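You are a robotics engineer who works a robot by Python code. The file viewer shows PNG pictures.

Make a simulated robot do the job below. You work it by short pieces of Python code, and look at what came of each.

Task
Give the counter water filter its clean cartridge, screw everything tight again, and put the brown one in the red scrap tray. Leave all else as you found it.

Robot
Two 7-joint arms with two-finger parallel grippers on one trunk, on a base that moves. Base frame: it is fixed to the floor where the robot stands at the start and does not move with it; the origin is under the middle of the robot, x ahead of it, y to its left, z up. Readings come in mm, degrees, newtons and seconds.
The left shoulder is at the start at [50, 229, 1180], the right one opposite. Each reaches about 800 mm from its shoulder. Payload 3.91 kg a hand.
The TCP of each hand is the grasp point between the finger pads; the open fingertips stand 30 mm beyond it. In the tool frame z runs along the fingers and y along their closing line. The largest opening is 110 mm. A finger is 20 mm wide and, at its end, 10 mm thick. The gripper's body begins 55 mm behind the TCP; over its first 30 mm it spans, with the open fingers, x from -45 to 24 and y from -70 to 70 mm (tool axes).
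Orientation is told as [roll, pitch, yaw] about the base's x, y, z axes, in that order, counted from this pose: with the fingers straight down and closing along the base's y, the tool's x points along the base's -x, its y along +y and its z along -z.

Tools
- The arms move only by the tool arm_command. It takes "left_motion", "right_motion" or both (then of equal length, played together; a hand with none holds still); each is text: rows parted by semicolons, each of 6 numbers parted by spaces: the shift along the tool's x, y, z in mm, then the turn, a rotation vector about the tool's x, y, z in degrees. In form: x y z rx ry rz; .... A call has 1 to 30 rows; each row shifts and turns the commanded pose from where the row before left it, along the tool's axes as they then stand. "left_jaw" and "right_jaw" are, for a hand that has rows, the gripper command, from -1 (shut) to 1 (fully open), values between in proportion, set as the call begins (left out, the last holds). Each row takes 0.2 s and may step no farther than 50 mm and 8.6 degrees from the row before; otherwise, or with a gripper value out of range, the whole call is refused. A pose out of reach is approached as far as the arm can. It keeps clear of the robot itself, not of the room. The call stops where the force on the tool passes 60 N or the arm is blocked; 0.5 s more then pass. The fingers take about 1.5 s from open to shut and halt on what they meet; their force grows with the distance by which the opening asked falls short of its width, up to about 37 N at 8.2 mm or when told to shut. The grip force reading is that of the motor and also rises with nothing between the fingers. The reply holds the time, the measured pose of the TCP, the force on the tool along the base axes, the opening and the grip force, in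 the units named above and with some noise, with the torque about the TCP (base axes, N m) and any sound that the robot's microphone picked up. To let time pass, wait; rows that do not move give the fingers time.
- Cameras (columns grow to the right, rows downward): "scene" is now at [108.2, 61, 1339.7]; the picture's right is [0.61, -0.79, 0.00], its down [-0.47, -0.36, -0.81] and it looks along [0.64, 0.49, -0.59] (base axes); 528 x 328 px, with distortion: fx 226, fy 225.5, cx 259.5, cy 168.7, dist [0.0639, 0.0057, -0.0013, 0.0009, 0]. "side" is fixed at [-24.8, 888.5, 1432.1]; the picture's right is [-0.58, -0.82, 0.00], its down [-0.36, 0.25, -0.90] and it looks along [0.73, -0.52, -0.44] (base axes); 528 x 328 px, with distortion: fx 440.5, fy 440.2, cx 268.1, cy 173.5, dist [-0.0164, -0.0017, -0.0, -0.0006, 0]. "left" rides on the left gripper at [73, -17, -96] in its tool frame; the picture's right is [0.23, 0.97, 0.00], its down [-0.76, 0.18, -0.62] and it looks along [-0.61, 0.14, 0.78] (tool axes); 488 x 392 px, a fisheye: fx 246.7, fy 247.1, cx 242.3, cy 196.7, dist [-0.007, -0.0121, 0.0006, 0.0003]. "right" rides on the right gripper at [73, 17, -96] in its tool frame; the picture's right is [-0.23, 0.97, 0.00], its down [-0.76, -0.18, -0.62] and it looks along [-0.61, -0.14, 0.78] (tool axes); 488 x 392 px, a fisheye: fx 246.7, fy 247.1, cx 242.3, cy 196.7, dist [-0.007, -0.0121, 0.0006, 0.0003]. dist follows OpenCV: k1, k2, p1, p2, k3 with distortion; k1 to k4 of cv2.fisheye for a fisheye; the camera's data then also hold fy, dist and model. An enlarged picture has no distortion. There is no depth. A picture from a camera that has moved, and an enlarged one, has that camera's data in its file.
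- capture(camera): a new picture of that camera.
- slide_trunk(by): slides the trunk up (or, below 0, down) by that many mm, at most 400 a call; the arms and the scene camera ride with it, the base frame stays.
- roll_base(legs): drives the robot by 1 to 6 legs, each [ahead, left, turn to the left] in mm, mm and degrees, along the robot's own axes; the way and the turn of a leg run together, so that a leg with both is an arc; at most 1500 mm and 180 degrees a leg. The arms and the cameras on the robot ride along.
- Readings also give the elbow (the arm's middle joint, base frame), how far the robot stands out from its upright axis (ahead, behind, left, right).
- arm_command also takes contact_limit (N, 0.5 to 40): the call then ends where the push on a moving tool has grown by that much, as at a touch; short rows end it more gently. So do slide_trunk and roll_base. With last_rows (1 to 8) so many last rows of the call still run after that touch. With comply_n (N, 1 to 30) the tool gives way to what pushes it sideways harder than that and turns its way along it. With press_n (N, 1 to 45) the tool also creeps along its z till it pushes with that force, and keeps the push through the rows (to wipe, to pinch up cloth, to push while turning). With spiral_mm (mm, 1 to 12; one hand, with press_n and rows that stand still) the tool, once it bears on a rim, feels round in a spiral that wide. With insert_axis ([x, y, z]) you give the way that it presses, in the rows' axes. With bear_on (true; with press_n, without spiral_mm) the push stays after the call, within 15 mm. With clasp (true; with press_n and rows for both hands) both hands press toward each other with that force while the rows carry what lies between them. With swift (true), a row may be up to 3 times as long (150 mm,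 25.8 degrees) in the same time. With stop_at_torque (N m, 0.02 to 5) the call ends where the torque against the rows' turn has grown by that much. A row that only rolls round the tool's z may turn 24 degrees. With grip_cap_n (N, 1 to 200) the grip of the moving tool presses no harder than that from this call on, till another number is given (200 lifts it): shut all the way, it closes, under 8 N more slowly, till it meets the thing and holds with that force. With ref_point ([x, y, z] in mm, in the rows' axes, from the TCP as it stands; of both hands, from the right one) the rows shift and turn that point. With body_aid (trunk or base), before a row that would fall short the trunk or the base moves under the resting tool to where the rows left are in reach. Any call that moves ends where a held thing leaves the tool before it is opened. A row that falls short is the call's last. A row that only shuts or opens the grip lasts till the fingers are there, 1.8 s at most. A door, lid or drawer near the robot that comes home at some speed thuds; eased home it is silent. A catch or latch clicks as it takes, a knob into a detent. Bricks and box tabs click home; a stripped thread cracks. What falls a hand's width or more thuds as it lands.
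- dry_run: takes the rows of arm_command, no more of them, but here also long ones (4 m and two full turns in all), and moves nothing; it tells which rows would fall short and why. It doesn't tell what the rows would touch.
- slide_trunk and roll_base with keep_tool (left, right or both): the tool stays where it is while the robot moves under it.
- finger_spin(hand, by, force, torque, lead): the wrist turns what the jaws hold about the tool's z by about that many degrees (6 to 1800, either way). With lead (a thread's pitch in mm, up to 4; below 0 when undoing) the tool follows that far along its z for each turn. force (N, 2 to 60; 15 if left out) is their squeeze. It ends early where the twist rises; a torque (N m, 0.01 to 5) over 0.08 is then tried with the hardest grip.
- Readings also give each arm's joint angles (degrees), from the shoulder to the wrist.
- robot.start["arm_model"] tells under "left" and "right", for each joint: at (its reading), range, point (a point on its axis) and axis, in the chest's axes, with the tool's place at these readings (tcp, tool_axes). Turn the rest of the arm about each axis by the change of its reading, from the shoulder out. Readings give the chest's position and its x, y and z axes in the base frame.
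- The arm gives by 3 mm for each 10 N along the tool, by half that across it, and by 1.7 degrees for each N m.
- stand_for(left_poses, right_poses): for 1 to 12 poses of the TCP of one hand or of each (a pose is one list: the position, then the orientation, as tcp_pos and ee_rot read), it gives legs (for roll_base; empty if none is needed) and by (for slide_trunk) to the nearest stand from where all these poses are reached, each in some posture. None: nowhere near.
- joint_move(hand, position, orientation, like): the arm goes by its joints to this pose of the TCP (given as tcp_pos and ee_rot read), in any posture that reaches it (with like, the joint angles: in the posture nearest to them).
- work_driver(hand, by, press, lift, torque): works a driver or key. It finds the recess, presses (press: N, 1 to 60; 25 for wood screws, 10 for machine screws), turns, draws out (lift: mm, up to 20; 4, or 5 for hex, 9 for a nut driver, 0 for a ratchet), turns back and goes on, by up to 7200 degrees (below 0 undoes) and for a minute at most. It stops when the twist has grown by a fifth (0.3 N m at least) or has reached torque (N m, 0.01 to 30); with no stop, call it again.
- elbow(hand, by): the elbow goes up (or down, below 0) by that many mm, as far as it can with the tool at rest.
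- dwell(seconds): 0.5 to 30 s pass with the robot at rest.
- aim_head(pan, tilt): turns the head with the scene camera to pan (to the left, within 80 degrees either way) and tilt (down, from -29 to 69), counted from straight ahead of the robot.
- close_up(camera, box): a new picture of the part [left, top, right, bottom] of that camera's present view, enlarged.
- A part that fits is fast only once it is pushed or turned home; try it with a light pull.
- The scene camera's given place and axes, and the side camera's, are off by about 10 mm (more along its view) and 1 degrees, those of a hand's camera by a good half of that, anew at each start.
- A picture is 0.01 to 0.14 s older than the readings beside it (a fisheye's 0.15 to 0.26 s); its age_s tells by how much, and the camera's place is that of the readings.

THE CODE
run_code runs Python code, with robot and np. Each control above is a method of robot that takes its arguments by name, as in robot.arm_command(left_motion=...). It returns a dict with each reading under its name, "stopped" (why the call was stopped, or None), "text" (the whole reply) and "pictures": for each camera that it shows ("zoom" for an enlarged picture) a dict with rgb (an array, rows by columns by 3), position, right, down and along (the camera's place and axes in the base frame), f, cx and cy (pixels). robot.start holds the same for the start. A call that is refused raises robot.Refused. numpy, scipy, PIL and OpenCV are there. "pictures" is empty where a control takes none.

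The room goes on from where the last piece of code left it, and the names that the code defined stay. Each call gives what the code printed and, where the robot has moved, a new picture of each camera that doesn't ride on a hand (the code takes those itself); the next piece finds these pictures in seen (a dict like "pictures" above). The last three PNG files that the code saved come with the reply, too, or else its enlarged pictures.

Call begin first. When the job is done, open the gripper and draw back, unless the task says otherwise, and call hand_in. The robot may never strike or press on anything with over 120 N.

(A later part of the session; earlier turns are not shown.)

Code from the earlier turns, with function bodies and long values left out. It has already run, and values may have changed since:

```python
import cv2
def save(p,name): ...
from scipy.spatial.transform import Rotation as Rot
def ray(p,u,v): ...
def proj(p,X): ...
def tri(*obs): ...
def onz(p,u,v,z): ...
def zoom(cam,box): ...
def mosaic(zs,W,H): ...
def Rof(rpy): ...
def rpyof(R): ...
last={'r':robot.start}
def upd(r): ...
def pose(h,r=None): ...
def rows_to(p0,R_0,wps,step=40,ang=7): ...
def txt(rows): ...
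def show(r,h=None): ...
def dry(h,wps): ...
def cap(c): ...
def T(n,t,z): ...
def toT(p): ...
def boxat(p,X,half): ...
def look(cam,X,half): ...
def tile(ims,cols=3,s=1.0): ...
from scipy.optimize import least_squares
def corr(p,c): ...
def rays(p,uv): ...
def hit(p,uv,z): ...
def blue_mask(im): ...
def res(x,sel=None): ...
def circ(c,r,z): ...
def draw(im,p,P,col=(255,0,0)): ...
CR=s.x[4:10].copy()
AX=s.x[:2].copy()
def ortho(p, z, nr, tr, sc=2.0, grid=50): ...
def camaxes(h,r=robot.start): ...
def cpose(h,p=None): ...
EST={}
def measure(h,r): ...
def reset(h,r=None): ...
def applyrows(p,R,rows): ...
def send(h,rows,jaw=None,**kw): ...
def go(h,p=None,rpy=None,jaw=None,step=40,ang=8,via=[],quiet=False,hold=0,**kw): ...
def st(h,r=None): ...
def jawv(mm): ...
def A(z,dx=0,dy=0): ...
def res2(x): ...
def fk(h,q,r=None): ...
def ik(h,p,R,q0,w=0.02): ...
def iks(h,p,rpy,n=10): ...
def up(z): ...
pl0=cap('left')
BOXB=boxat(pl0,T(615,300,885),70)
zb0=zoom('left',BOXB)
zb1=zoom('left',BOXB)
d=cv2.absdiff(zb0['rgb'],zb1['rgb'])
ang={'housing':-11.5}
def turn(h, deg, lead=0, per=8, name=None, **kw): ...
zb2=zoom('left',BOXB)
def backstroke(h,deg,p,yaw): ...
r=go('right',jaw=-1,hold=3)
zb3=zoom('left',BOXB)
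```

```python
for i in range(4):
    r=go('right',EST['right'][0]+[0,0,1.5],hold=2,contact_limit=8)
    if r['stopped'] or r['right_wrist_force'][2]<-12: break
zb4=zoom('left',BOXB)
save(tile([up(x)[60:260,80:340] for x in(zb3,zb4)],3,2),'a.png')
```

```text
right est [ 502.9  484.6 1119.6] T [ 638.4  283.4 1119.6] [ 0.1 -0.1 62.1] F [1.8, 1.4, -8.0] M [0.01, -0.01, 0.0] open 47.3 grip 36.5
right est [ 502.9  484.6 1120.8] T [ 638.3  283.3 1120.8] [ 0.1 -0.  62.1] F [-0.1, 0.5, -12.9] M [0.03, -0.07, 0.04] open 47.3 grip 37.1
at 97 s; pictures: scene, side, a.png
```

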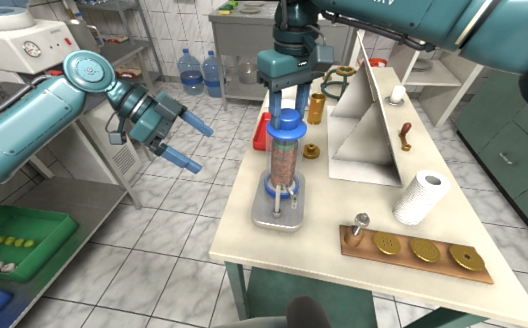

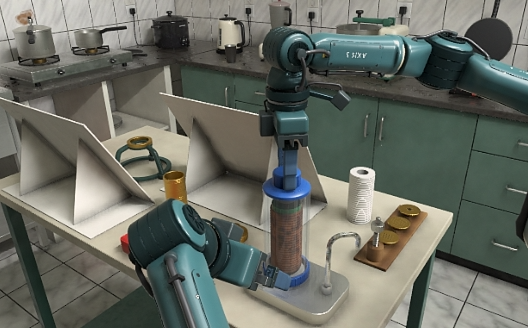

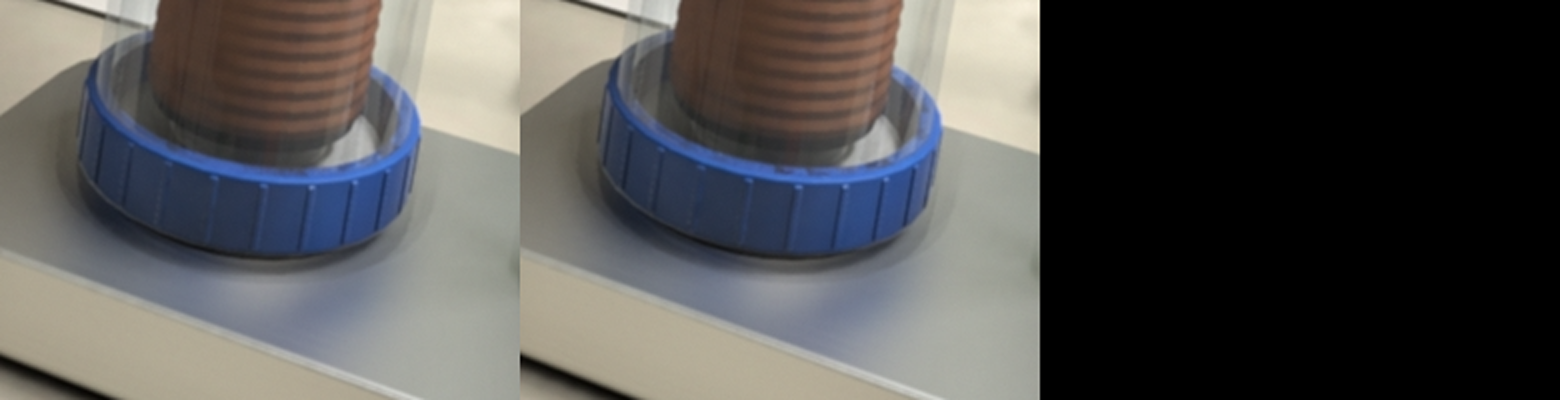

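```python
r=go('right',EST['right'][0]-[0,0,3.5],hold=1)
r=go('right',jaw=jawv(62),hold=3)
r=backstroke('right',315,A(1117.3),-253)
r=go('right',jaw=-1,hold=3)
r=go('right',EST['right'][0]+[0,0,1.5],hold=2)
for i in range(7): turn('right',-45,3,name='housing')
zb3=zoom('left',BOXB)
save(tile([up(x)[60:260,80:340] for x in(zb4,zb3)],3,2),'a.png')
```

```text
right est [ 502.9  484.5 1117.6] T [ 638.2  283.3 1117.6] [ 0.1 -0.  62.1] F [1.3, 2.5, -6.4] M [-0.1, -0.01, 0.01] open 47.3 grip 37.1
right est [ 502.8  484.5 1117.9] T [ 638.2  283.3 1117.9] [ 0.2 -0.  62.1] F [0.1, -0.3, -0.3] M [-0.01, 0.02, 0.0] open 62.4 grip 0.1
right est [ 502.8  484.4 1117.7] T [ 638.1  283.2 1117.7] [-1.00e-01 -1.00e-01  1.07e+02] F [1.5, 1.1, 0.4] M [0.12, -0.21, 0.0] open 47.4 grip 37.2
right est [ 502.9  484.3 1119.2] T [ 638.2  283.1 1119.2] [-1.00e-01 -1.00e-01  1.07e+02] F [2.2, 1.4, -4.2] M [0.23, -0.26, -0.02] open 47.4 grip 37.3
ang -717 pos [ 503.1  484.3 1119.5] yaw 152.0 F [3.8, 1.5, -4.9] M [0.25, 0.14, -0.05] op 47.4 q7 103.7  
ang -762 pos [ 503.2  484.2 1119.7] yaw -163.0 F [3.9, 4.3, -5.3] M [0.22, 0.13, -0.05] op 47.4 q7 60.1  
ang -807 pos [ 503.3  484.5 1120. ] yaw -118.0 F [2.8, 4.4, -7.0] M [0.24, 0.14, -0.05] op 47.4 q7 16.5  
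ang -852 pos [ 503.3  484.7 1120.3] yaw -73.0 F [1.0, 2.8, -9.7] M [0.03, -0.03, -0.03] op 47.4 q7 -27.8  
ang -897 pos [ 503.1  484.7 1120.5] yaw -28.0 F [1.0, 3.4, -7.0] M [0.05, -0.02, -0.07] op 47.4 q7 -71.8  
ang -942 pos [ 503.   484.6 1120.8] yaw 17.0 F [-2.1, 1.1, -9.2] M [0.06, -0.04, -0.04] op 47.4 q7 -116.5  
ang -987 pos [ 502.9  484.5 1121. ] yaw 62.0 F [-2.1, -2.2, -10.7] M [0.1, 0.0, -0.07] op 47.4 q7 -161.2
at 116 s; pictures: scene, side, a.png
```

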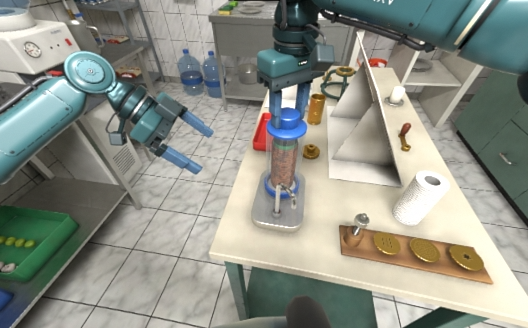

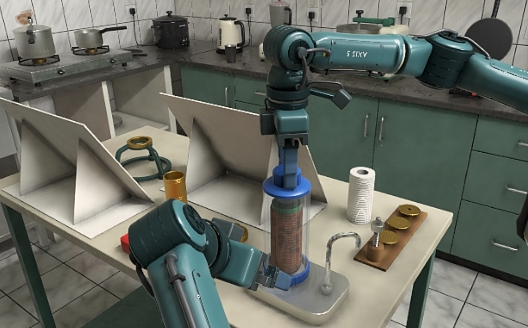

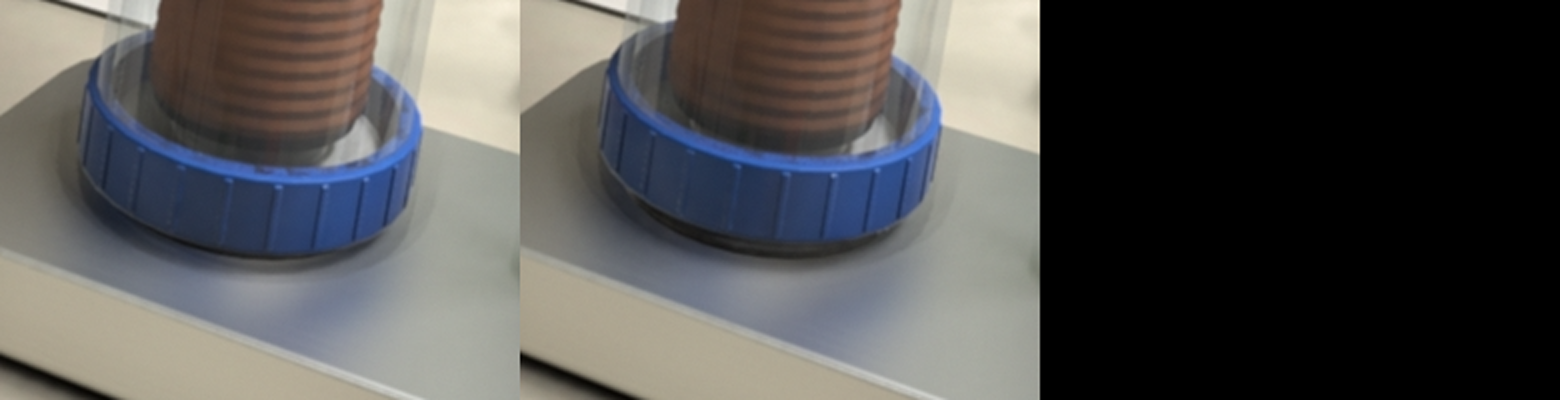

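```python
r=go('right',EST['right'][0]-[0,0,1.5],hold=1)
r=go('right',jaw=jawv(62),hold=3)
r=backstroke('right',315,A(1120.2),-253)
r=go('right',jaw=-1,hold=3)
r=go('right',EST['right'][0]+[0,0,2],hold=2)
for i in range(7): r=turn('right',-45,3,name='housing')
zb4=zoom('left',BOXB)
save(tile([up(x)[60:260,80:340] for x in(zb3,zb4)],3,2),'a.png')
```

```text
right est [ 502.8  484.5 1119.6] T [ 638.2  283.3 1119.6] [-0.2  0.  62.3] F [-1.5, -1.9, -7.3] M [0.0, 0.02, 0.02] open 47.4 grip 37.1
right est [ 502.8  484.4 1119.7] T [ 638.2  283.2 1119.7] [-0.2  0.  62.3] F [-0.5, 0.7, -1.0] M [0.02, 0.02, 0.01] open 62.1 grip 0.1
right est [ 502.9  484.2 1120.9] T [ 638.2  283.  1120.9] [-0.000e+00  1.000e-01  1.069e+02] F [4.4, 2.1, 1.2] M [-0.03, 0.06, 0.03] open 47.4 grip 36.5
right est [ 503.1  484.2 1122.9] T [ 638.4  282.9 1122.9] [-1.000e-01  1.000e-01  1.068e+02] F [4.9, 2.1, -3.7] M [0.02, 0.06, 0.03] open 47.4 grip 36.7
ang -1032 pos [ 503.2  484.2 1123.3] yaw 152.0 F [3.8, 3.4, -4.7] M [0.0, -0.04, -0.04] op 47.4 q7 104.5  
ang -1077 pos [ 503.4  484.3 1123.6] yaw -163.0 F [3.3, 2.5, -5.8] M [-0.02, 0.0, 0.0] op 47.4 q7 60.7  
ang -1123 pos [ 503.3  484.2 1124.4] yaw -118.0 F [-0.6, 0.3, -3.0] M [-0.04, -0.01, -0.01] op 47.4 q7 16.6  
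ang -1168 pos [ 503.3  484.2 1125.1] yaw -73.0 F [0.6, 0.6, -2.3] M [0.0, 0.0, -0.03] op 47.4 q7 -27.7  
ang -1213 pos [ 503.3  484.1 1125.8] yaw -28.0 F [-0.3, -0.4, -2.1] M [-0.04, 0.01, 0.03] op 47.4 q7 -72.0  
ang -1258 pos [ 503.3  484.  1126.4] yaw 17.0 F [-0.5, 0.0, -2.7] M [0.04, 0.02, 0.0] op 47.4 q7 -116.7  
ang -1303 pos [ 503.2  484.  1126.9] yaw 62.0 F [0.2, 0.2, -2.8] M [0.0, 0.03, 0.0] op 47.4 q7 -161.1
at 135 s; pictures: scene, side, a.png
```

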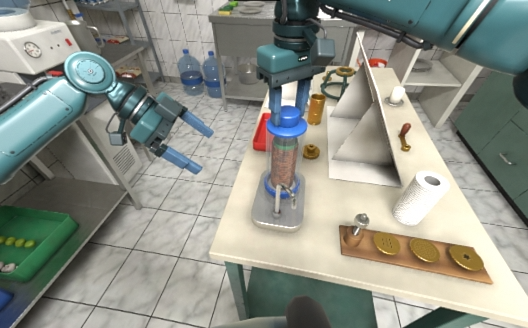

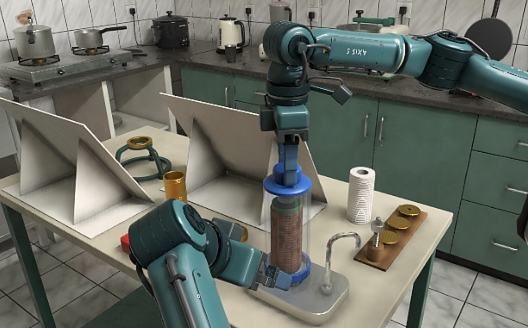

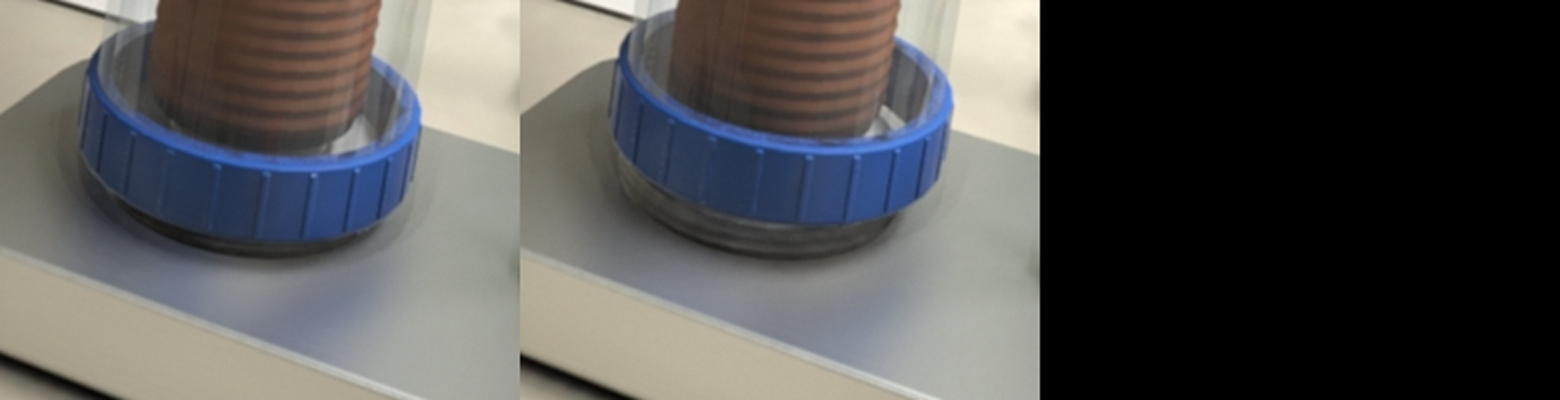

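```python
r=go('right',A(1140),[0,0,20],step=5,contact_limit=6)
r=upd(robot.slide_trunk(by=95,contact_limit=8)); show(r,'right'); print(r['trunk travel left (down, up)'],r['chest position'])
reset('left'); reset('right')
dry('right',[(A(1325),[0,0,20]),(T(640,122,1325),[0,0,20]),(T(640,122,1085),[0,0,20])])
p,z=look('left',A(1030),100); save(up(z),'a.png')
```

```text
right est [ 502.8  484.5 1140.4] T [ 638.2  283.3 1140.4] [-0.  -0.  19.9] F [0.3, 0.6, -2.3] M [-0.02, 0.01, 0.0] open 47.4 grip 37.0
right [501.5, 485.4, 1236.2] [0.0, 0.0, 20.0] F [0.6, -0.2, -2.0] M [0.02, 0.02, 0.0] open 47.4 grip 37.1 q [107.4, 1.1, -89.8, 59.1, -75.2, 99.3, -120.4]
[-503.0, 0.0] [30.2, 278.1, 1279.5]
every row is in reach
at 143 s; pictures: scene, side, a.png
```

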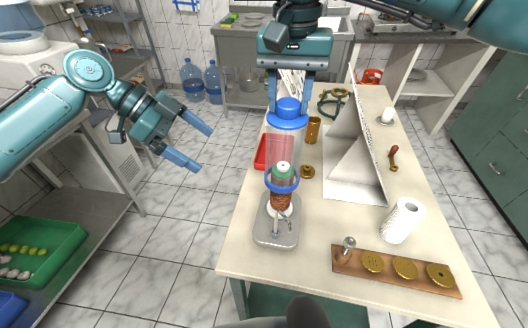

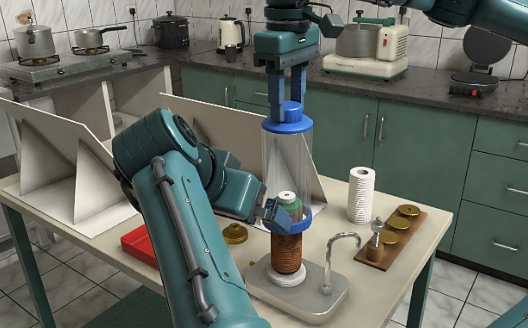

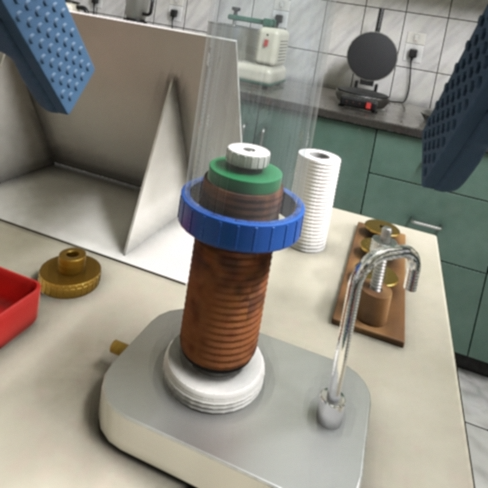

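```python
r=go('right',A(1325),[0,0,20],step=15)
p,z=look('left',A(1060),70)
r=go('right',T(640,122,1325),[0,0,20],step=20)
r=go('right',T(640,122,1125),[0,0,20],step=20)
zs=zoom('scene',[240,80,440,290])
save(tile([up(z),zs],2),'a.png')
```

```text
right est [ 503.   483.8 1324.6] T [ 638.2  282.6 1324.6] [-0.  0. 20.] F [-0.4, 0.6, -3.6] M [-0.01, 0.03, 0.0] open 47.4 grip 36.5
right est [ 560.1  333.2 1324.8] T [ 640.3  121.5 1324.8] [ 0. -0. 20.] F [0.0, 0.4, -2.8] M [-0.01, 0.01, -0.01] open 47.4 grip 36.4
right est [ 559.   334.  1125.2] T [ 639.5  122.7 1125.2] [-0. -0. 20.] F [-0.3, -0.1, -2.7] M [0.01, 0.0, -0.02] open 47.4 grip 36.5
at 149 s; pictures: scene, side, a.png
```

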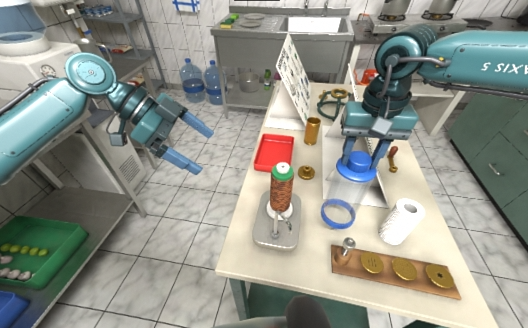

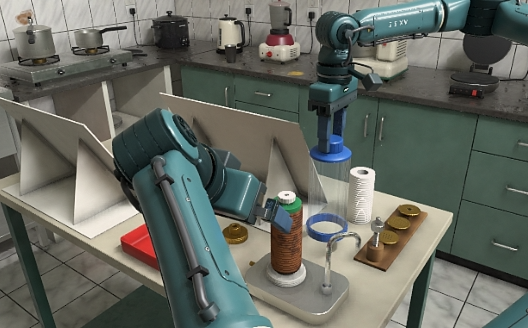

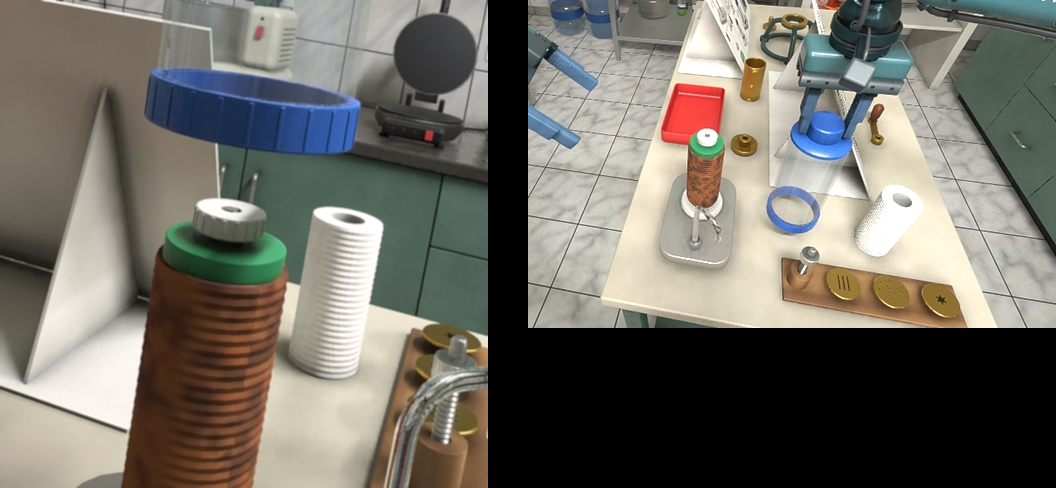

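```python
r=go('right',T(640,122,1095),[0,0,20],step=10,contact_limit=4)
if not r['stopped']: r=go('right',T(640,122,1076),[0,0,20],step=1.5,contact_limit=4)
r=upd(robot.dwell(seconds=0.5)); show(r,'right')
HP=EST['right'][0].copy()
```

```text
right est [ 559.9  334.  1094.7] T [ 640.3  122.3 1094.7] [ 0.  0. 20.] F [-0.4, 0.4, -2.6] M [0.0, 0.0, 0.0] open 47.4 grip 36.8
right est [ 559.6  334.2 1087.3] T [ 640.1  122.6 1087.3] [ 0.1 -0.  20. ] F [1.0, -0.1, -2.8] M [0.03, 0.02, 0.01] open 47.4 grip 37.2
  STOPPED stopped in row 8 (right hand): the force on the tool changed by as much as was asked; the commanded pose now lies on the row's line, as far along as the tool got
  | stopped in row 8 (right hand): the force on the tool changed by as much as was asked; the commanded pose now lies on the row's line, as far along as the tool got
right [559.5, 334.6, 1088.4] [0.1, 0.0, 20.0] F [-0.1, 0.8, -2.0] M [-0.02, 0.04, 0.0] open 47.4 grip 36.7 q [98.3, 29.3, -103.4, 85.4, -81.9, 81.4, -124.9]
at 153 s; pictures: scene, side
```

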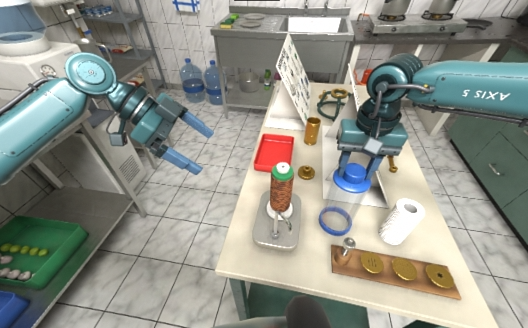

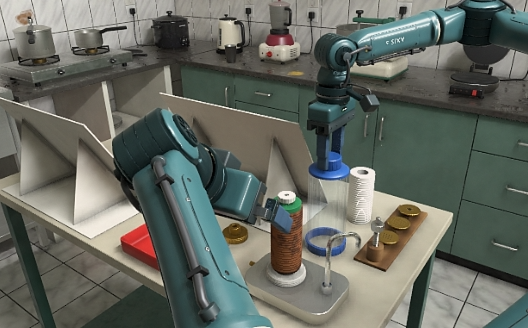

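```python
r=go('right',EST['right'][0]-[0,0,1.2],hold=2)
HP=EST['right'][0].copy()
r=go('right',jaw=jawv(70),hold=3)
r=go('right',HP+[0,0,70],[0,0,20],step=20)
ph,zh=look('right',HP-[0,0,30],75)
r=go('right',A(1150),[0,0,20],step=30)
r=go('right',A(1110),[0,0,20],step=30,hold=2)
pn,zn=look('right',A(1050),45)
r=go('left',T(590,450,1085),[0,-50,-62],hold=2)
p,z=look('left',A(1045),35)
save(tile([zh,zn,up(z)],3),'a.png')
```

```text
right est [ 560.3  334.4 1086.3] T [ 640.9  122.6 1086.3] [ 0.1 -0.  20. ] F [-0.6, 0.4, 0.6] M [-0.07, 0.03, -0.01] open 47.4 grip 36.3
right est [ 560.3  334.4 1086.1] T [ 640.9  122.6 1086.1] [ 0.1 -0.  20. ] F [0.0, 0.4, -0.4] M [-0.03, 0.02, -0.01] open 70.1 grip 0.1
right est [ 560.3  334.4 1156. ] T [ 640.8  122.6 1156. ] [ 0. -0. 20.] F [-0.2, 0.3, -0.2] M [0.0, 0.03, -0.02] open 70.1 grip 0.1
right est [ 502.1  484.6 1149.8] T [ 637.5  283.7 1149.8] [ 0. -0. 20.] F [0.8, -0.3, 0.7] M [0.06, -0.02, 0.0] open 70.1 grip 0.0
right est [ 502.7  484.2 1109.7] T [ 637.9  283.  1109.7] [ 0.  0. 20.] F [0.0, -0.3, -0.7] M [-0.03, 0.03, -0.01] open 70.1 grip 0.1
left est [ 401.3  625.3 1086.4] T [ 590.9  450.3 1086.4] [ -0.  -49.9 -62.1] F [-0.4, -1.0, -0.5] M [0.01, 0.0, 0.01] open 109.9 grip 0.1
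at 162 s; pictures: scene, side, a.png
```

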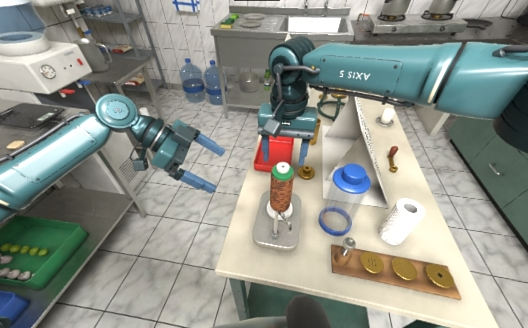

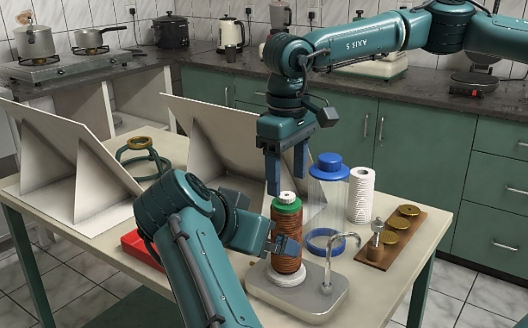

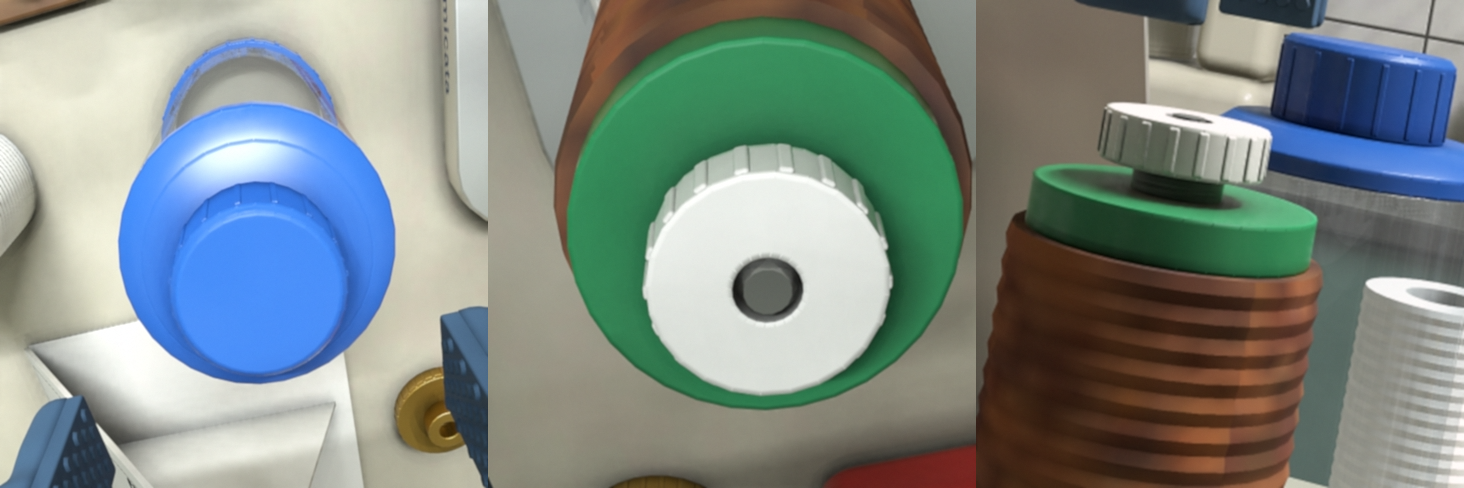

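```python
def edges(z,c,r,zz,win=2.0,n=72,sel=None,sign=0,chan=None):
    im=cv2.GaussianBlur(z['rgb'].astype(np.float32),(0,0),1.0)
    if chan is not None: im=(im@np.array(chan,np.float32))[...,None]
    a=np.linspace(0,2*np.pi,n,endpoint=False); rs=np.linspace(r-win,r+win,41); out=[]
    for t_ in a:
        if sel and not sel(t_): continue
        P=np.stack([c[0]+rs*np.cos(t_),c[1]+rs*np.sin(t_),zz+0*rs],1); uv=proj(z,P).astype(np.float32)
        if uv.min()<2 or uv[:,0].max()>im.shape[1]-3 or uv[:,1].max()>im.shape[0]-3: continue
        pr=cv2.remap(im,uv[None,:,0],uv[None,:,1],cv2.INTER_LINEAR).reshape(len(rs),-1)
        g=np.gradient(pr,axis=0); g=np.linalg.norm(g,axis=1) if sign==0 else sign*g.sum(1)
        k=np.argmax(g)
        if 0<k<40: out.append(uv[k])
    return np.array(out)
def fitcirc(zs,c,r,zz,fixz=False,fixxy=False,wins=(3,1.5,0.8),**kw):
    x=np.array([c[0],c[1],zz,r],float); x0=x.copy()
    for w in wins:
        E=[edges(z,x[:2],x[3],x[2],w,**kw) for z in zs]
        def f(x):
            o=[]
            for z,e in zip(zs,E):
                if len(e): X=hit(z,e,x[2]); o.append(np.hypot(X[:,0]-x[0],X[:,1]-x[1])-x[3])
            return np.concatenate(o)
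        fr=np.array([not fixxy,not fixxy,not fixz,True])
        def g(y):
            xx=x0.copy(); xx[fr]=y; return f(xx)
        s=least_squares(g,x[fr],loss='cauchy',f_scale=0.3); x=x0.copy(); x[fr]=s.x
    return x.round(2),round(float(np.median(np.abs(s.fun))),2)
def over(z,circs):
    im=z['rgb'].copy(); cols=[(255,0,0),(0,0,255),(255,255,0),(255,0,255)]
    for k,x in enumerate(circs): draw(im,z,circ(x,x[3],x[2]),cols[k%4])
    return im
ZN=[corr(zn,CR)]
for yaw in (-70,-160):
    r=go('right',A(1120),[0,0,yaw],hold=2,quiet=True); ZN.append(corr(look('right',A(1050),45)[1],CR))
o,d=ray(ZN[0],768-488,290); k=((AX-o[:2])@d[:2])/(d[:2]@d[:2]); c0=o+k*d; print(c0)
nut,e=fitcirc(ZN,AX,13.5,c0[2],chan=[1,0,0],sign=-1); print('nut',nut,e)
hole,e=fitcirc(ZN,nut,3.9,nut[2],wins=(1.2,0.8),sign=1); print('hole',hole,e)
grn,e=fitcirc(ZN,AX,24,c0[2]-15); print('green',grn,e)
for z in ZN: print(fitcirc([z],hole,hole[3],hole[2],fixz=True,wins=(1.5,0.8),sign=1))
save(tile([over(z,[nut,hole,grn]) for z in ZN],3),'a.png')
```

```text
[ 502.8246957   484.09131911 1059.90261909]
nut [ 502.77  483.94 1059.9    15.23] 0.17
hole [ 502.71  483.96 1060.14    4.38] 0.05
green [ 502.8   484.23 1046.04   26.01] 0.17
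(array([ 502.72,  483.96, 1060.14,    4.37]), 0.03)
(array([ 502.67,  483.88, 1060.14,    4.39]), 0.01)
(array([ 503.22,  484.7 , 1060.14,    4.42]), 0.02)
at 168 s; pictures: scene, side, a.png
```

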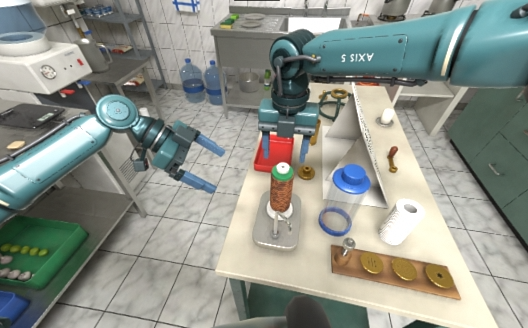

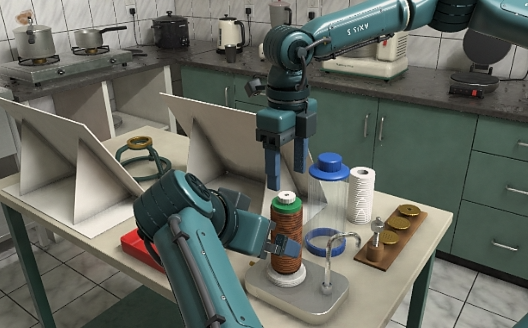

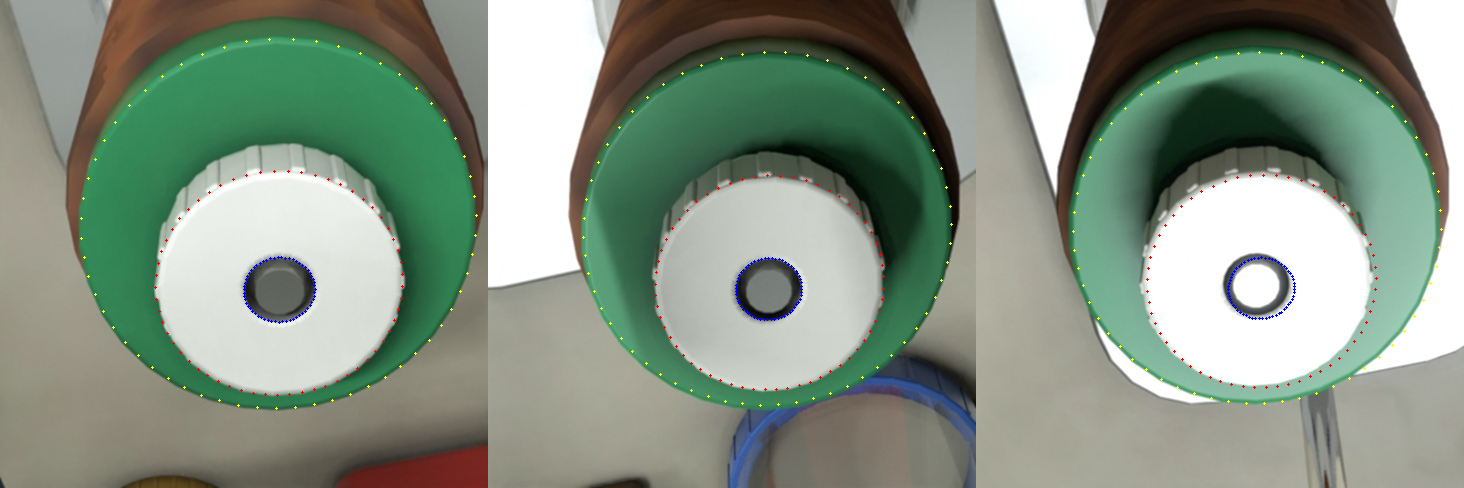

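```python
AX=np.array([502.85,484.25])
r=go('right',A(1105),[0,0,-253],jaw=jawv(46),hold=1)
r=go('right',A(1079.5),[0,0,-253],step=4,contact_limit=4)
BOXN=boxat(cap('left'),A(1052),35); zl0=zoom('left',BOXN)
r=go('right',jaw=-1,hold=3)
ang['nut']=0
for i in range(6): r=turn('right',-5,1.25,per=2.5,name='nut')
for i in range(3): r=turn('right',-20,1.25,name='nut')
for i in range(5): r=turn('right',-45,1.25,name='nut')
zl1=zoom('left',BOXN)
save(tile([up(zl0),up(zl1)],2),'a.png')
```

```text
right est [ 502.9  484.1 1105. ] T [ 638.1  282.9 1105. ] [-0.00e+00  1.00e-01  1.07e+02] F [0.6, 0.1, -0.3] M [0.02, 0.01, 0.02] open 46.1 grip 0.1
right est [ 503.1  483.9 1079.3] T [ 638.2  282.7 1079.3] [-0.000e+00  1.000e-01  1.071e+02] F [-0.2, -0.4, 0.0] M [0.02, 0.03, -0.02] open 46.1 grip 0.1
right est [ 503.3  483.7 1079.2] T [ 638.4  282.4 1079.2] [-1.000e-01  2.000e-01  1.072e+02] F [1.3, 0.1, 0.4] M [0.01, -0.04, -0.03] open 28.3 grip 36.8
ang -5 pos [ 503.4  483.6 1079.2] yaw 112.0 F [3.6, -0.4, -0.2] M [-0.02, -0.06, -0.17] op 28.8 q7 145.3  
ang -10 pos [ 503.7  483.4 1079.3] yaw 117.0 F [2.8, -1.0, -0.2] M [-0.01, 0.01, -0.11] op 28.8 q7 140.9  
ang -15 pos [ 503.8  483.3 1079.4] yaw 122.0 F [4.5, 0.3, 0.5] M [-0.06, 0.14, -0.14] op 28.8 q7 136.2  
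ang -19 pos [ 503.8  483.2 1079.4] yaw 127.0 F [5.2, -0.6, 0.3] M [-0.08, 0.04, -0.12] op 28.8 q7 131.6  
ang -24 pos [ 503.9  483.2 1079.5] yaw 132.0 F [5.3, -1.0, -0.1] M [-0.08, 0.1, -0.14] op 28.8 q7 126.8  
ang -29 pos [ 504.1  483.2 1079.6] yaw 136.0 F [4.9, 0.0, 0.4] M [0.0, 0.04, -0.12] op 28.8 q7 121.9  
ang -49 pos [ 504.3  483.4 1079.6] yaw 157.0 F [6.1, 2.4, -0.6] M [-0.23, -0.12, -0.1] op 28.8 q7 102.7  
ang -69 pos [ 504.4  483.8 1079.6] yaw 177.0 F [5.8, 2.2, 0.4] M [0.08, -0.17, -0.07] op 28.8 q7 83.5  
ang -89 pos [ 504.5  484.  1079.5] yaw -163.0 F [4.6, 4.4, -0.3] M [0.08, -0.15, -0.08] op 28.8 q7 63.3  
ang -134 pos [ 504.4  484.5 1079.7] yaw -118.0 F [4.6, 5.1, 0.1] M [0.12, -0.19, -0.02] op 28.8 q7 19.6  
ang -180 pos [ 504.2  484.6 1079.9] yaw -73.0 F [2.4, 5.1, 1.1] M [0.2, -0.09, -0.02] op 28.8 q7 -24.8  
ang -225 pos [ 503.9  484.6 1079.9] yaw -28.0 F [1.7, 3.6, 1.4] M [0.09, 0.13, -0.01] op 28.8 q7 -69.6  
ang -270 pos [ 503.6  484.4 1080.2] yaw 17.0 F [1.1, 1.7, 2.6] M [-0.07, 0.02, -0.01] op 28.8 q7 -114.4  
ang -315 pos [ 503.6  484.1 1080.3] yaw 62.0 F [-0.4, -1.6, 2.9] M [0.06, 0.0, -0.04] op 28.8 q7 -159.0
at 189 s; pictures: scene, side, a.png
```

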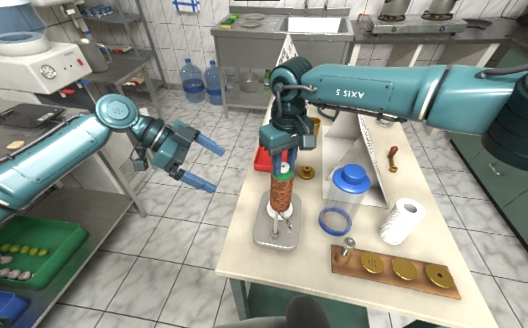

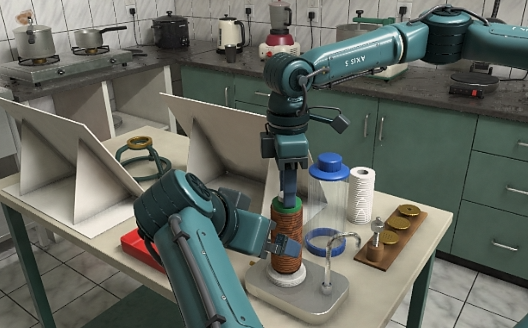

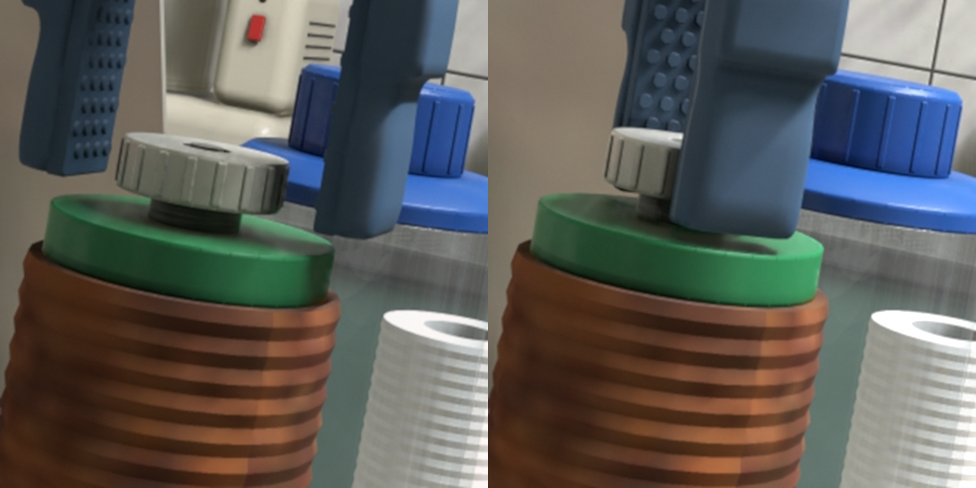

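```python
zt=1081
r=go('right',jaw=jawv(42),hold=3,quiet=True)
r=backstroke('right',315,A(zt,0.5,0.4),-253)
r=go('right',jaw=-1,hold=3,quiet=True)
r=go('right',EST['right'][0]+[0,0,1.2],hold=2)
for i in range(7): r=turn('right',-45,2,name='nut')
zl2=zoom('left',BOXN)
save(tile([up(zl1),up(zl2)],2),'a.png')
```

```text
right est [ 503.4  485.  1081.5] T [ 638.9  283.6 1081.5] [ -0.    0.  107.2] F [2.1, 2.7, -0.6] M [-0.01, -0.08, 0.0] open 29.1 grip 37.1
ang -360 pos [ 503.1  485.  1081.6] yaw 152.0 F [-0.4, 0.1, -2.5] M [0.05, -0.03, -0.05] op 29.1 q7 107.0  
ang -405 pos [ 503.   484.8 1081.6] yaw -163.0 F [-1.4, -1.9, -4.5] M [0.0, 0.0, -0.01] op 29.1 q7 63.3  
ang -450 pos [ 503.2  484.6 1081.7] yaw -118.0 F [-1.3, -2.7, -4.1] M [0.02, -0.01, -0.05] op 29.1 q7 19.3  
ang -495 pos [ 503.2  484.4 1081.8] yaw -73.0 F [2.7, -2.8, -3.4] M [0.0, 0.01, -0.03] op 29.1 q7 -25.0  
ang -540 pos [ 503.4  484.4 1082.1] yaw -28.0 F [2.5, -2.1, -1.7] M [-0.03, 0.05, 0.0] op 29.1 q7 -69.7  
ang -585 pos [ 503.5  484.4 1082.2] yaw 17.0 F [4.5, 1.6, -2.1] M [-0.01, -0.01, -0.04] op 29.1 q7 -114.1  
ang -630 pos [ 503.5  484.5 1082.4] yaw 62.0 F [0.6, 1.4, -0.7] M [0.03, -0.03, 0.01] op 29.1 q7 -159.0
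at 207 s; pictures: scene, side, a.png
```

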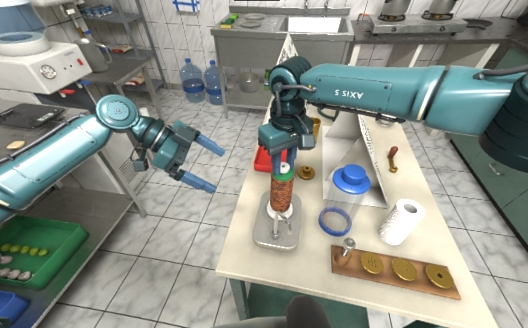

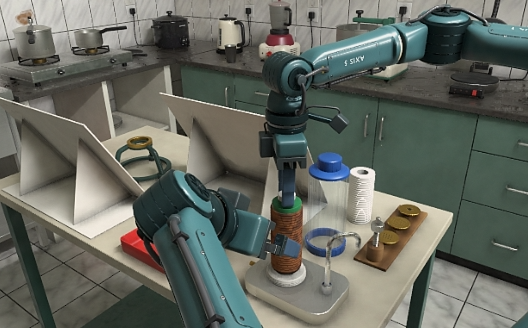

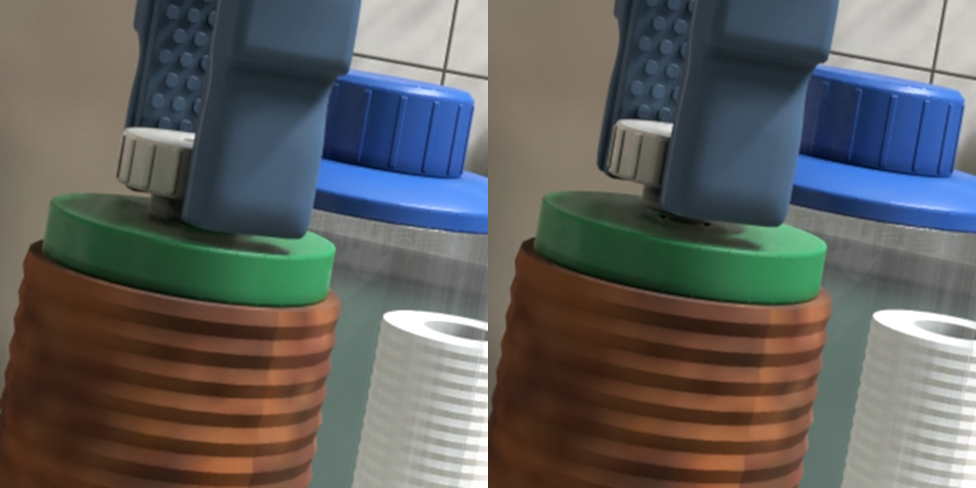

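```python
def pulltest(h,mm=2.4):
    send(h,[[0,0,-mm,0,0,0],[0]*6,[0]*6,[0]*6]); f=last['r'][h+'_wrist_force'][2]; print('  pull',f,EST[h][0].round(1))
    return f
free=False
for k in range(4):
    f=pulltest('right')
    if f>-2.5: free=True; break
    send('right',[[0,0,2.4+(0.6 if k else 0),0,0,0]])
    zt=1079.5+1.5*abs(ang['nut'])/360
    r=go('right',jaw=jawv(42),hold=3,quiet=True)
    r=backstroke('right',315,A(zt,0.3,0.2),-253)
    r=go('right',jaw=-1,hold=3,quiet=True)
    send('right',[[0,0,-0.8,0,0,0]])
    for i in range(3): r=turn('right',-105,1.5,per=12,name='nut')
print(free)
zl3=zoom('left',BOXN)
save(tile([up(zl2),up(zl3)],2),'a.png')
```

```text
pull -5.0 [ 503.6  484.5 1084.3]
ang -735 pos [ 503.2  484.6 1083.2] yaw -148.0 F [3.4, 0.1, 0.3] M [-0.03, 0.02, -0.06] op 28.8 q7 49.0  
ang -840 pos [ 503.3  484.5 1083.5] yaw -43.0 F [5.5, 2.9, -0.2] M [-0.06, 0.1, -0.04] op 28.8 q7 -54.4  
ang -945 pos [ 503.2  484.4 1083.9] yaw 62.0 F [3.5, -0.5, 1.1] M [-0.02, -0.02, -0.02] op 28.8 q7 -159.0  
  pull -0.8 [ 503.2  484.2 1085.8]
True
at 224 s; pictures: scene, side, a.png
```

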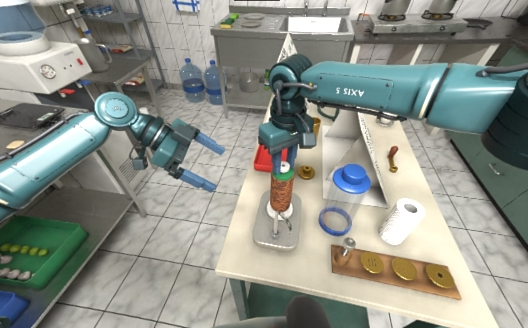

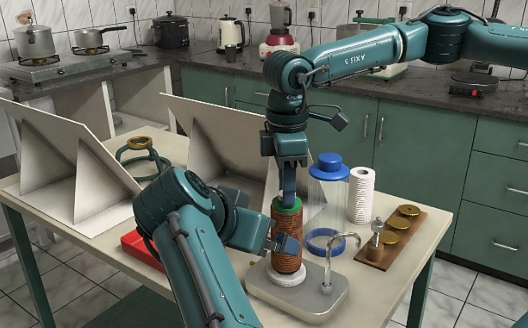

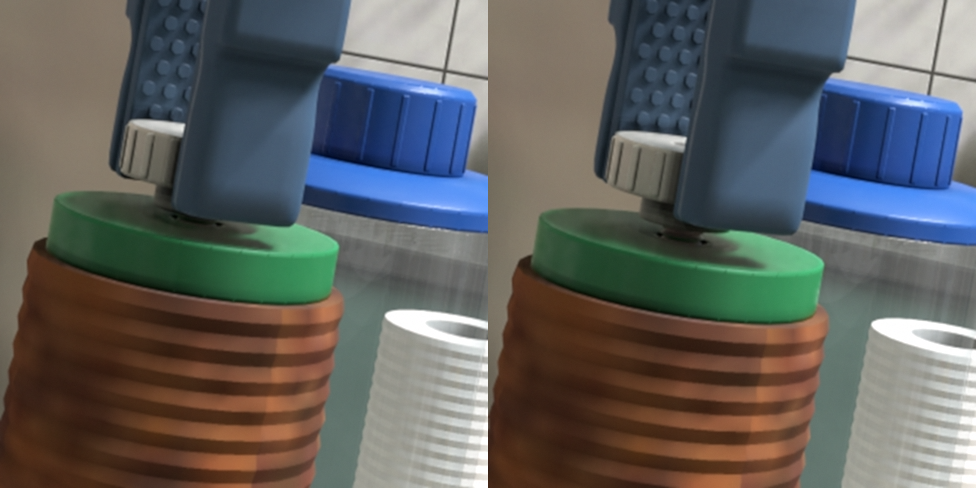

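```python
print(last['r']['chest position'],last['r']['left_tcp_pos'])
for i in range(4):
    f=pulltest('right',1.5)
    if f<-5: break
zl4=zoom('left',BOXN)
save(tile([up(zl3),up(zl4)],2),'a.png')
```

```text
[31.7, 279.5, 1284.4] [402.2, 626.5, 1090.7]
  pull -4.8 [ 503.2  484.1 1086.7]
  pull -6.4 [ 503.2  483.6 1083.6]
at 225 s; pictures: scene, side, a.png
```

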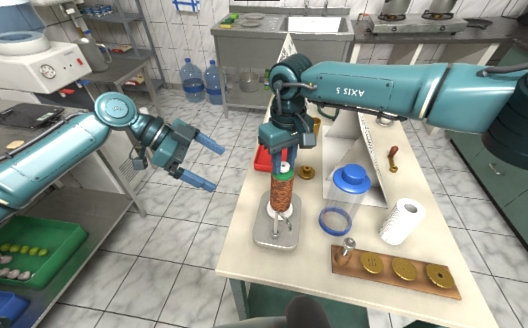

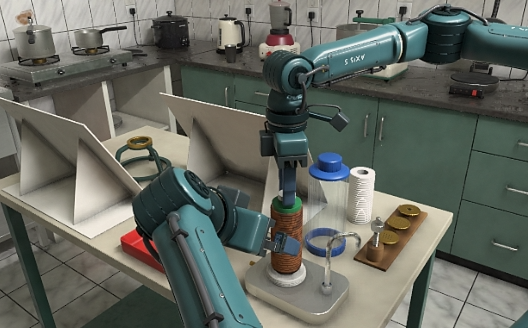

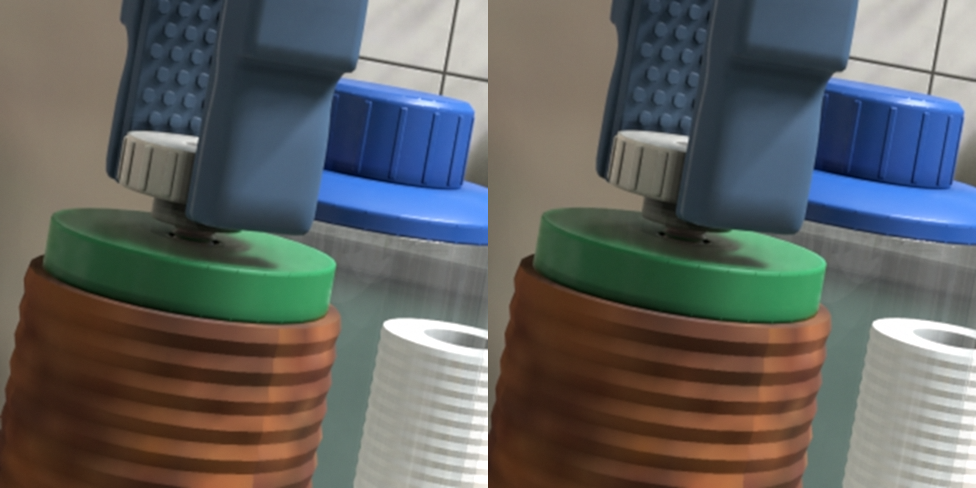

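```python
send('right',[[0,0,4.5,0,0,0],[0]*6,[0]*6]); st('right')
free=False; ims=[]
for k in range(4):
    r=go('right',jaw=jawv(42),hold=3,quiet=True); reset('right')
    zt=1079.5+1.5*abs(ang['nut'])/360
    r=backstroke('right',315,A(zt,0.3,0.2),-253)
    r=go('right',jaw=-1,hold=3,quiet=True)
    send('right',[[0,0,-1.2,0,0,0]])
    for i in range(3): r=turn('right',-105,1.5,per=12,name='nut')
    f=pulltest('right',3.5)
    ims.append(up(look('left',A(1052),35)[1]))
    if f>-2.0: free=True; break
    send('right',[[0,0,4.2,0,0,0]])
print(free)
save(tile(ims,2),'a.png')
```

```text
right est [ 503.1  483.6 1083.6] T [ 638.2  282.4 1083.6] [-0.1  0.  62.2] F [4.1, 0.4, 0.6] M [0.0, -0.02, -0.01] open 28.8 grip 37.1
ang -1050 pos [ 503.5  484.4 1083.9] yaw -148.0 F [1.7, -1.2, -2.5] M [-0.02, 0.02, 0.0] op 28.7 q7 49.2  
ang -1155 pos [ 503.4  484.1 1084.3] yaw -43.0 F [2.9, -1.5, -3.4] M [0.01, 0.02, 0.01] op 28.7 q7 -54.4  
ang -1260 pos [ 503.5  484.  1084.7] yaw 62.0 F [2.2, -1.5, -2.1] M [0.01, 0.03, -0.03] op 28.7 q7 -159.2  
  pull -12.5 [ 503.6  483.9 1087.6]
ang -1365 pos [ 503.6  484.4 1085.1] yaw -148.0 F [1.9, 2.0, -2.9] M [0.05, -0.06, -0.05] op 29.0 q7 49.3  
ang -1470 pos [ 503.5  484.3 1085.7] yaw -43.0 F [-1.3, 2.5, -0.2] M [0.06, 0.05, 0.01] op 29.0 q7 -54.8  
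ang -1575 pos [ 503.5  484.2 1086.2] yaw 62.0 F [0.7, 1.1, 0.3] M [0.0, -0.02, 0.0] op 29.0 q7 -159.0  
  pull 0.0 [ 503.5  483.9 1089.7]
True
at 255 s; pictures: scene, side, a.png
```

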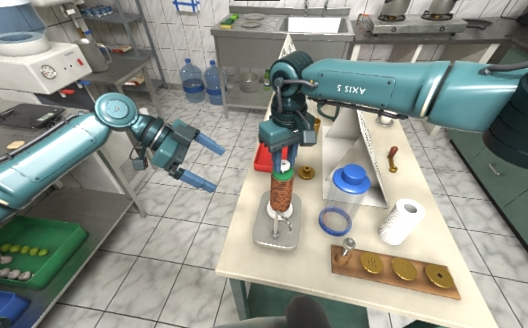

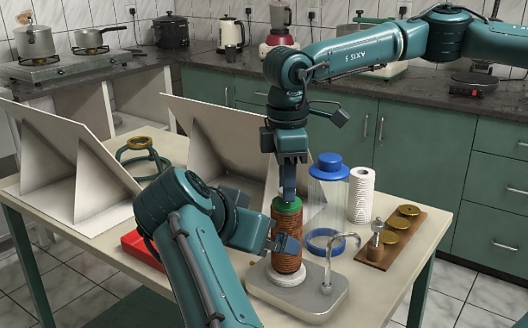

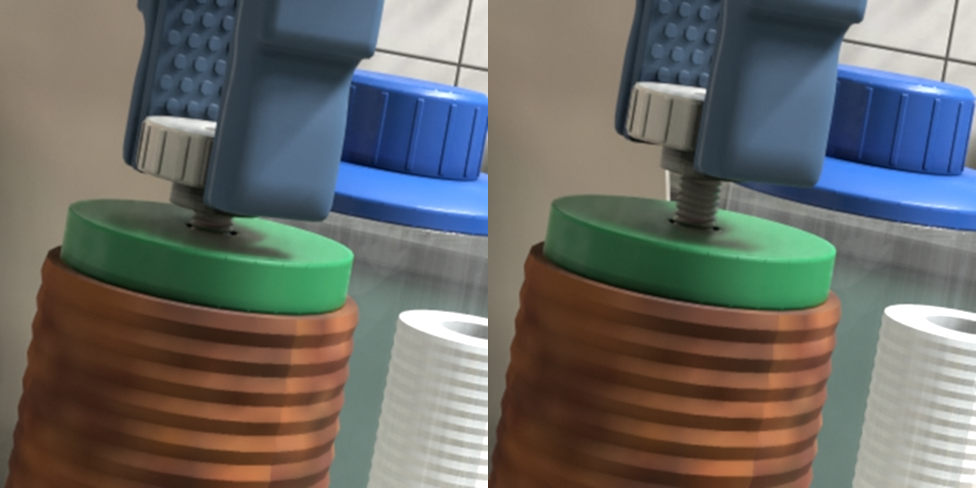

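```python
print(last['r']['chest position'],last['r']['robot x, y, heading'])
r=go('right',EST['right'][0]+[0,0,12],step=3,contact_limit=4)
r=go('right',A(1125),[0,0,20],hold=2)
p,zs=look('right',A(1058),45); pt,Rt=cpose('right',p); zh=zoom('right',boxat(p,pt+Rt@[0,0,20],40))
zl=look('left',A(1070),45)[1]
reset('left'); r=go('left',T(560,640,1050),[0,-50,-70])
dry('right',[(T(490,388,1125),[0,0,20]),(T(490,388,884),[0,0,20])])
save(tile([zs,zh,up(zl)],3),'a.png')
```

```text
[30.7, 278.5, 1285.5] [30.2, 275.9, 20.1]
right est [ 503.6  483.9 1101.7] T [ 638.7  282.5 1101.7] [ 0.1  0.1 61.9] F [0.1, 0.6, 0.8] M [0.0, 0.03, 0.01] open 29.0 grip 36.9
right est [ 502.9  484.1 1125.1] T [ 638.1  282.9 1125.1] [ 0.  0. 20.] F [-0.6, 0.5, -0.8] M [0.01, 0.02, -0.03] open 29.0 grip 37.0
left est [ 306.3  794.7 1043.9] T [ 559.6  642.  1043.9] [  0.3 -50.3 -70.2] F [0.3, -0.2, 0.7] M [-0.01, 0.02, -0.04] open 109.9 grip 0.0
every row is in reach
at 260 s; pictures: scene, side, a.png
```

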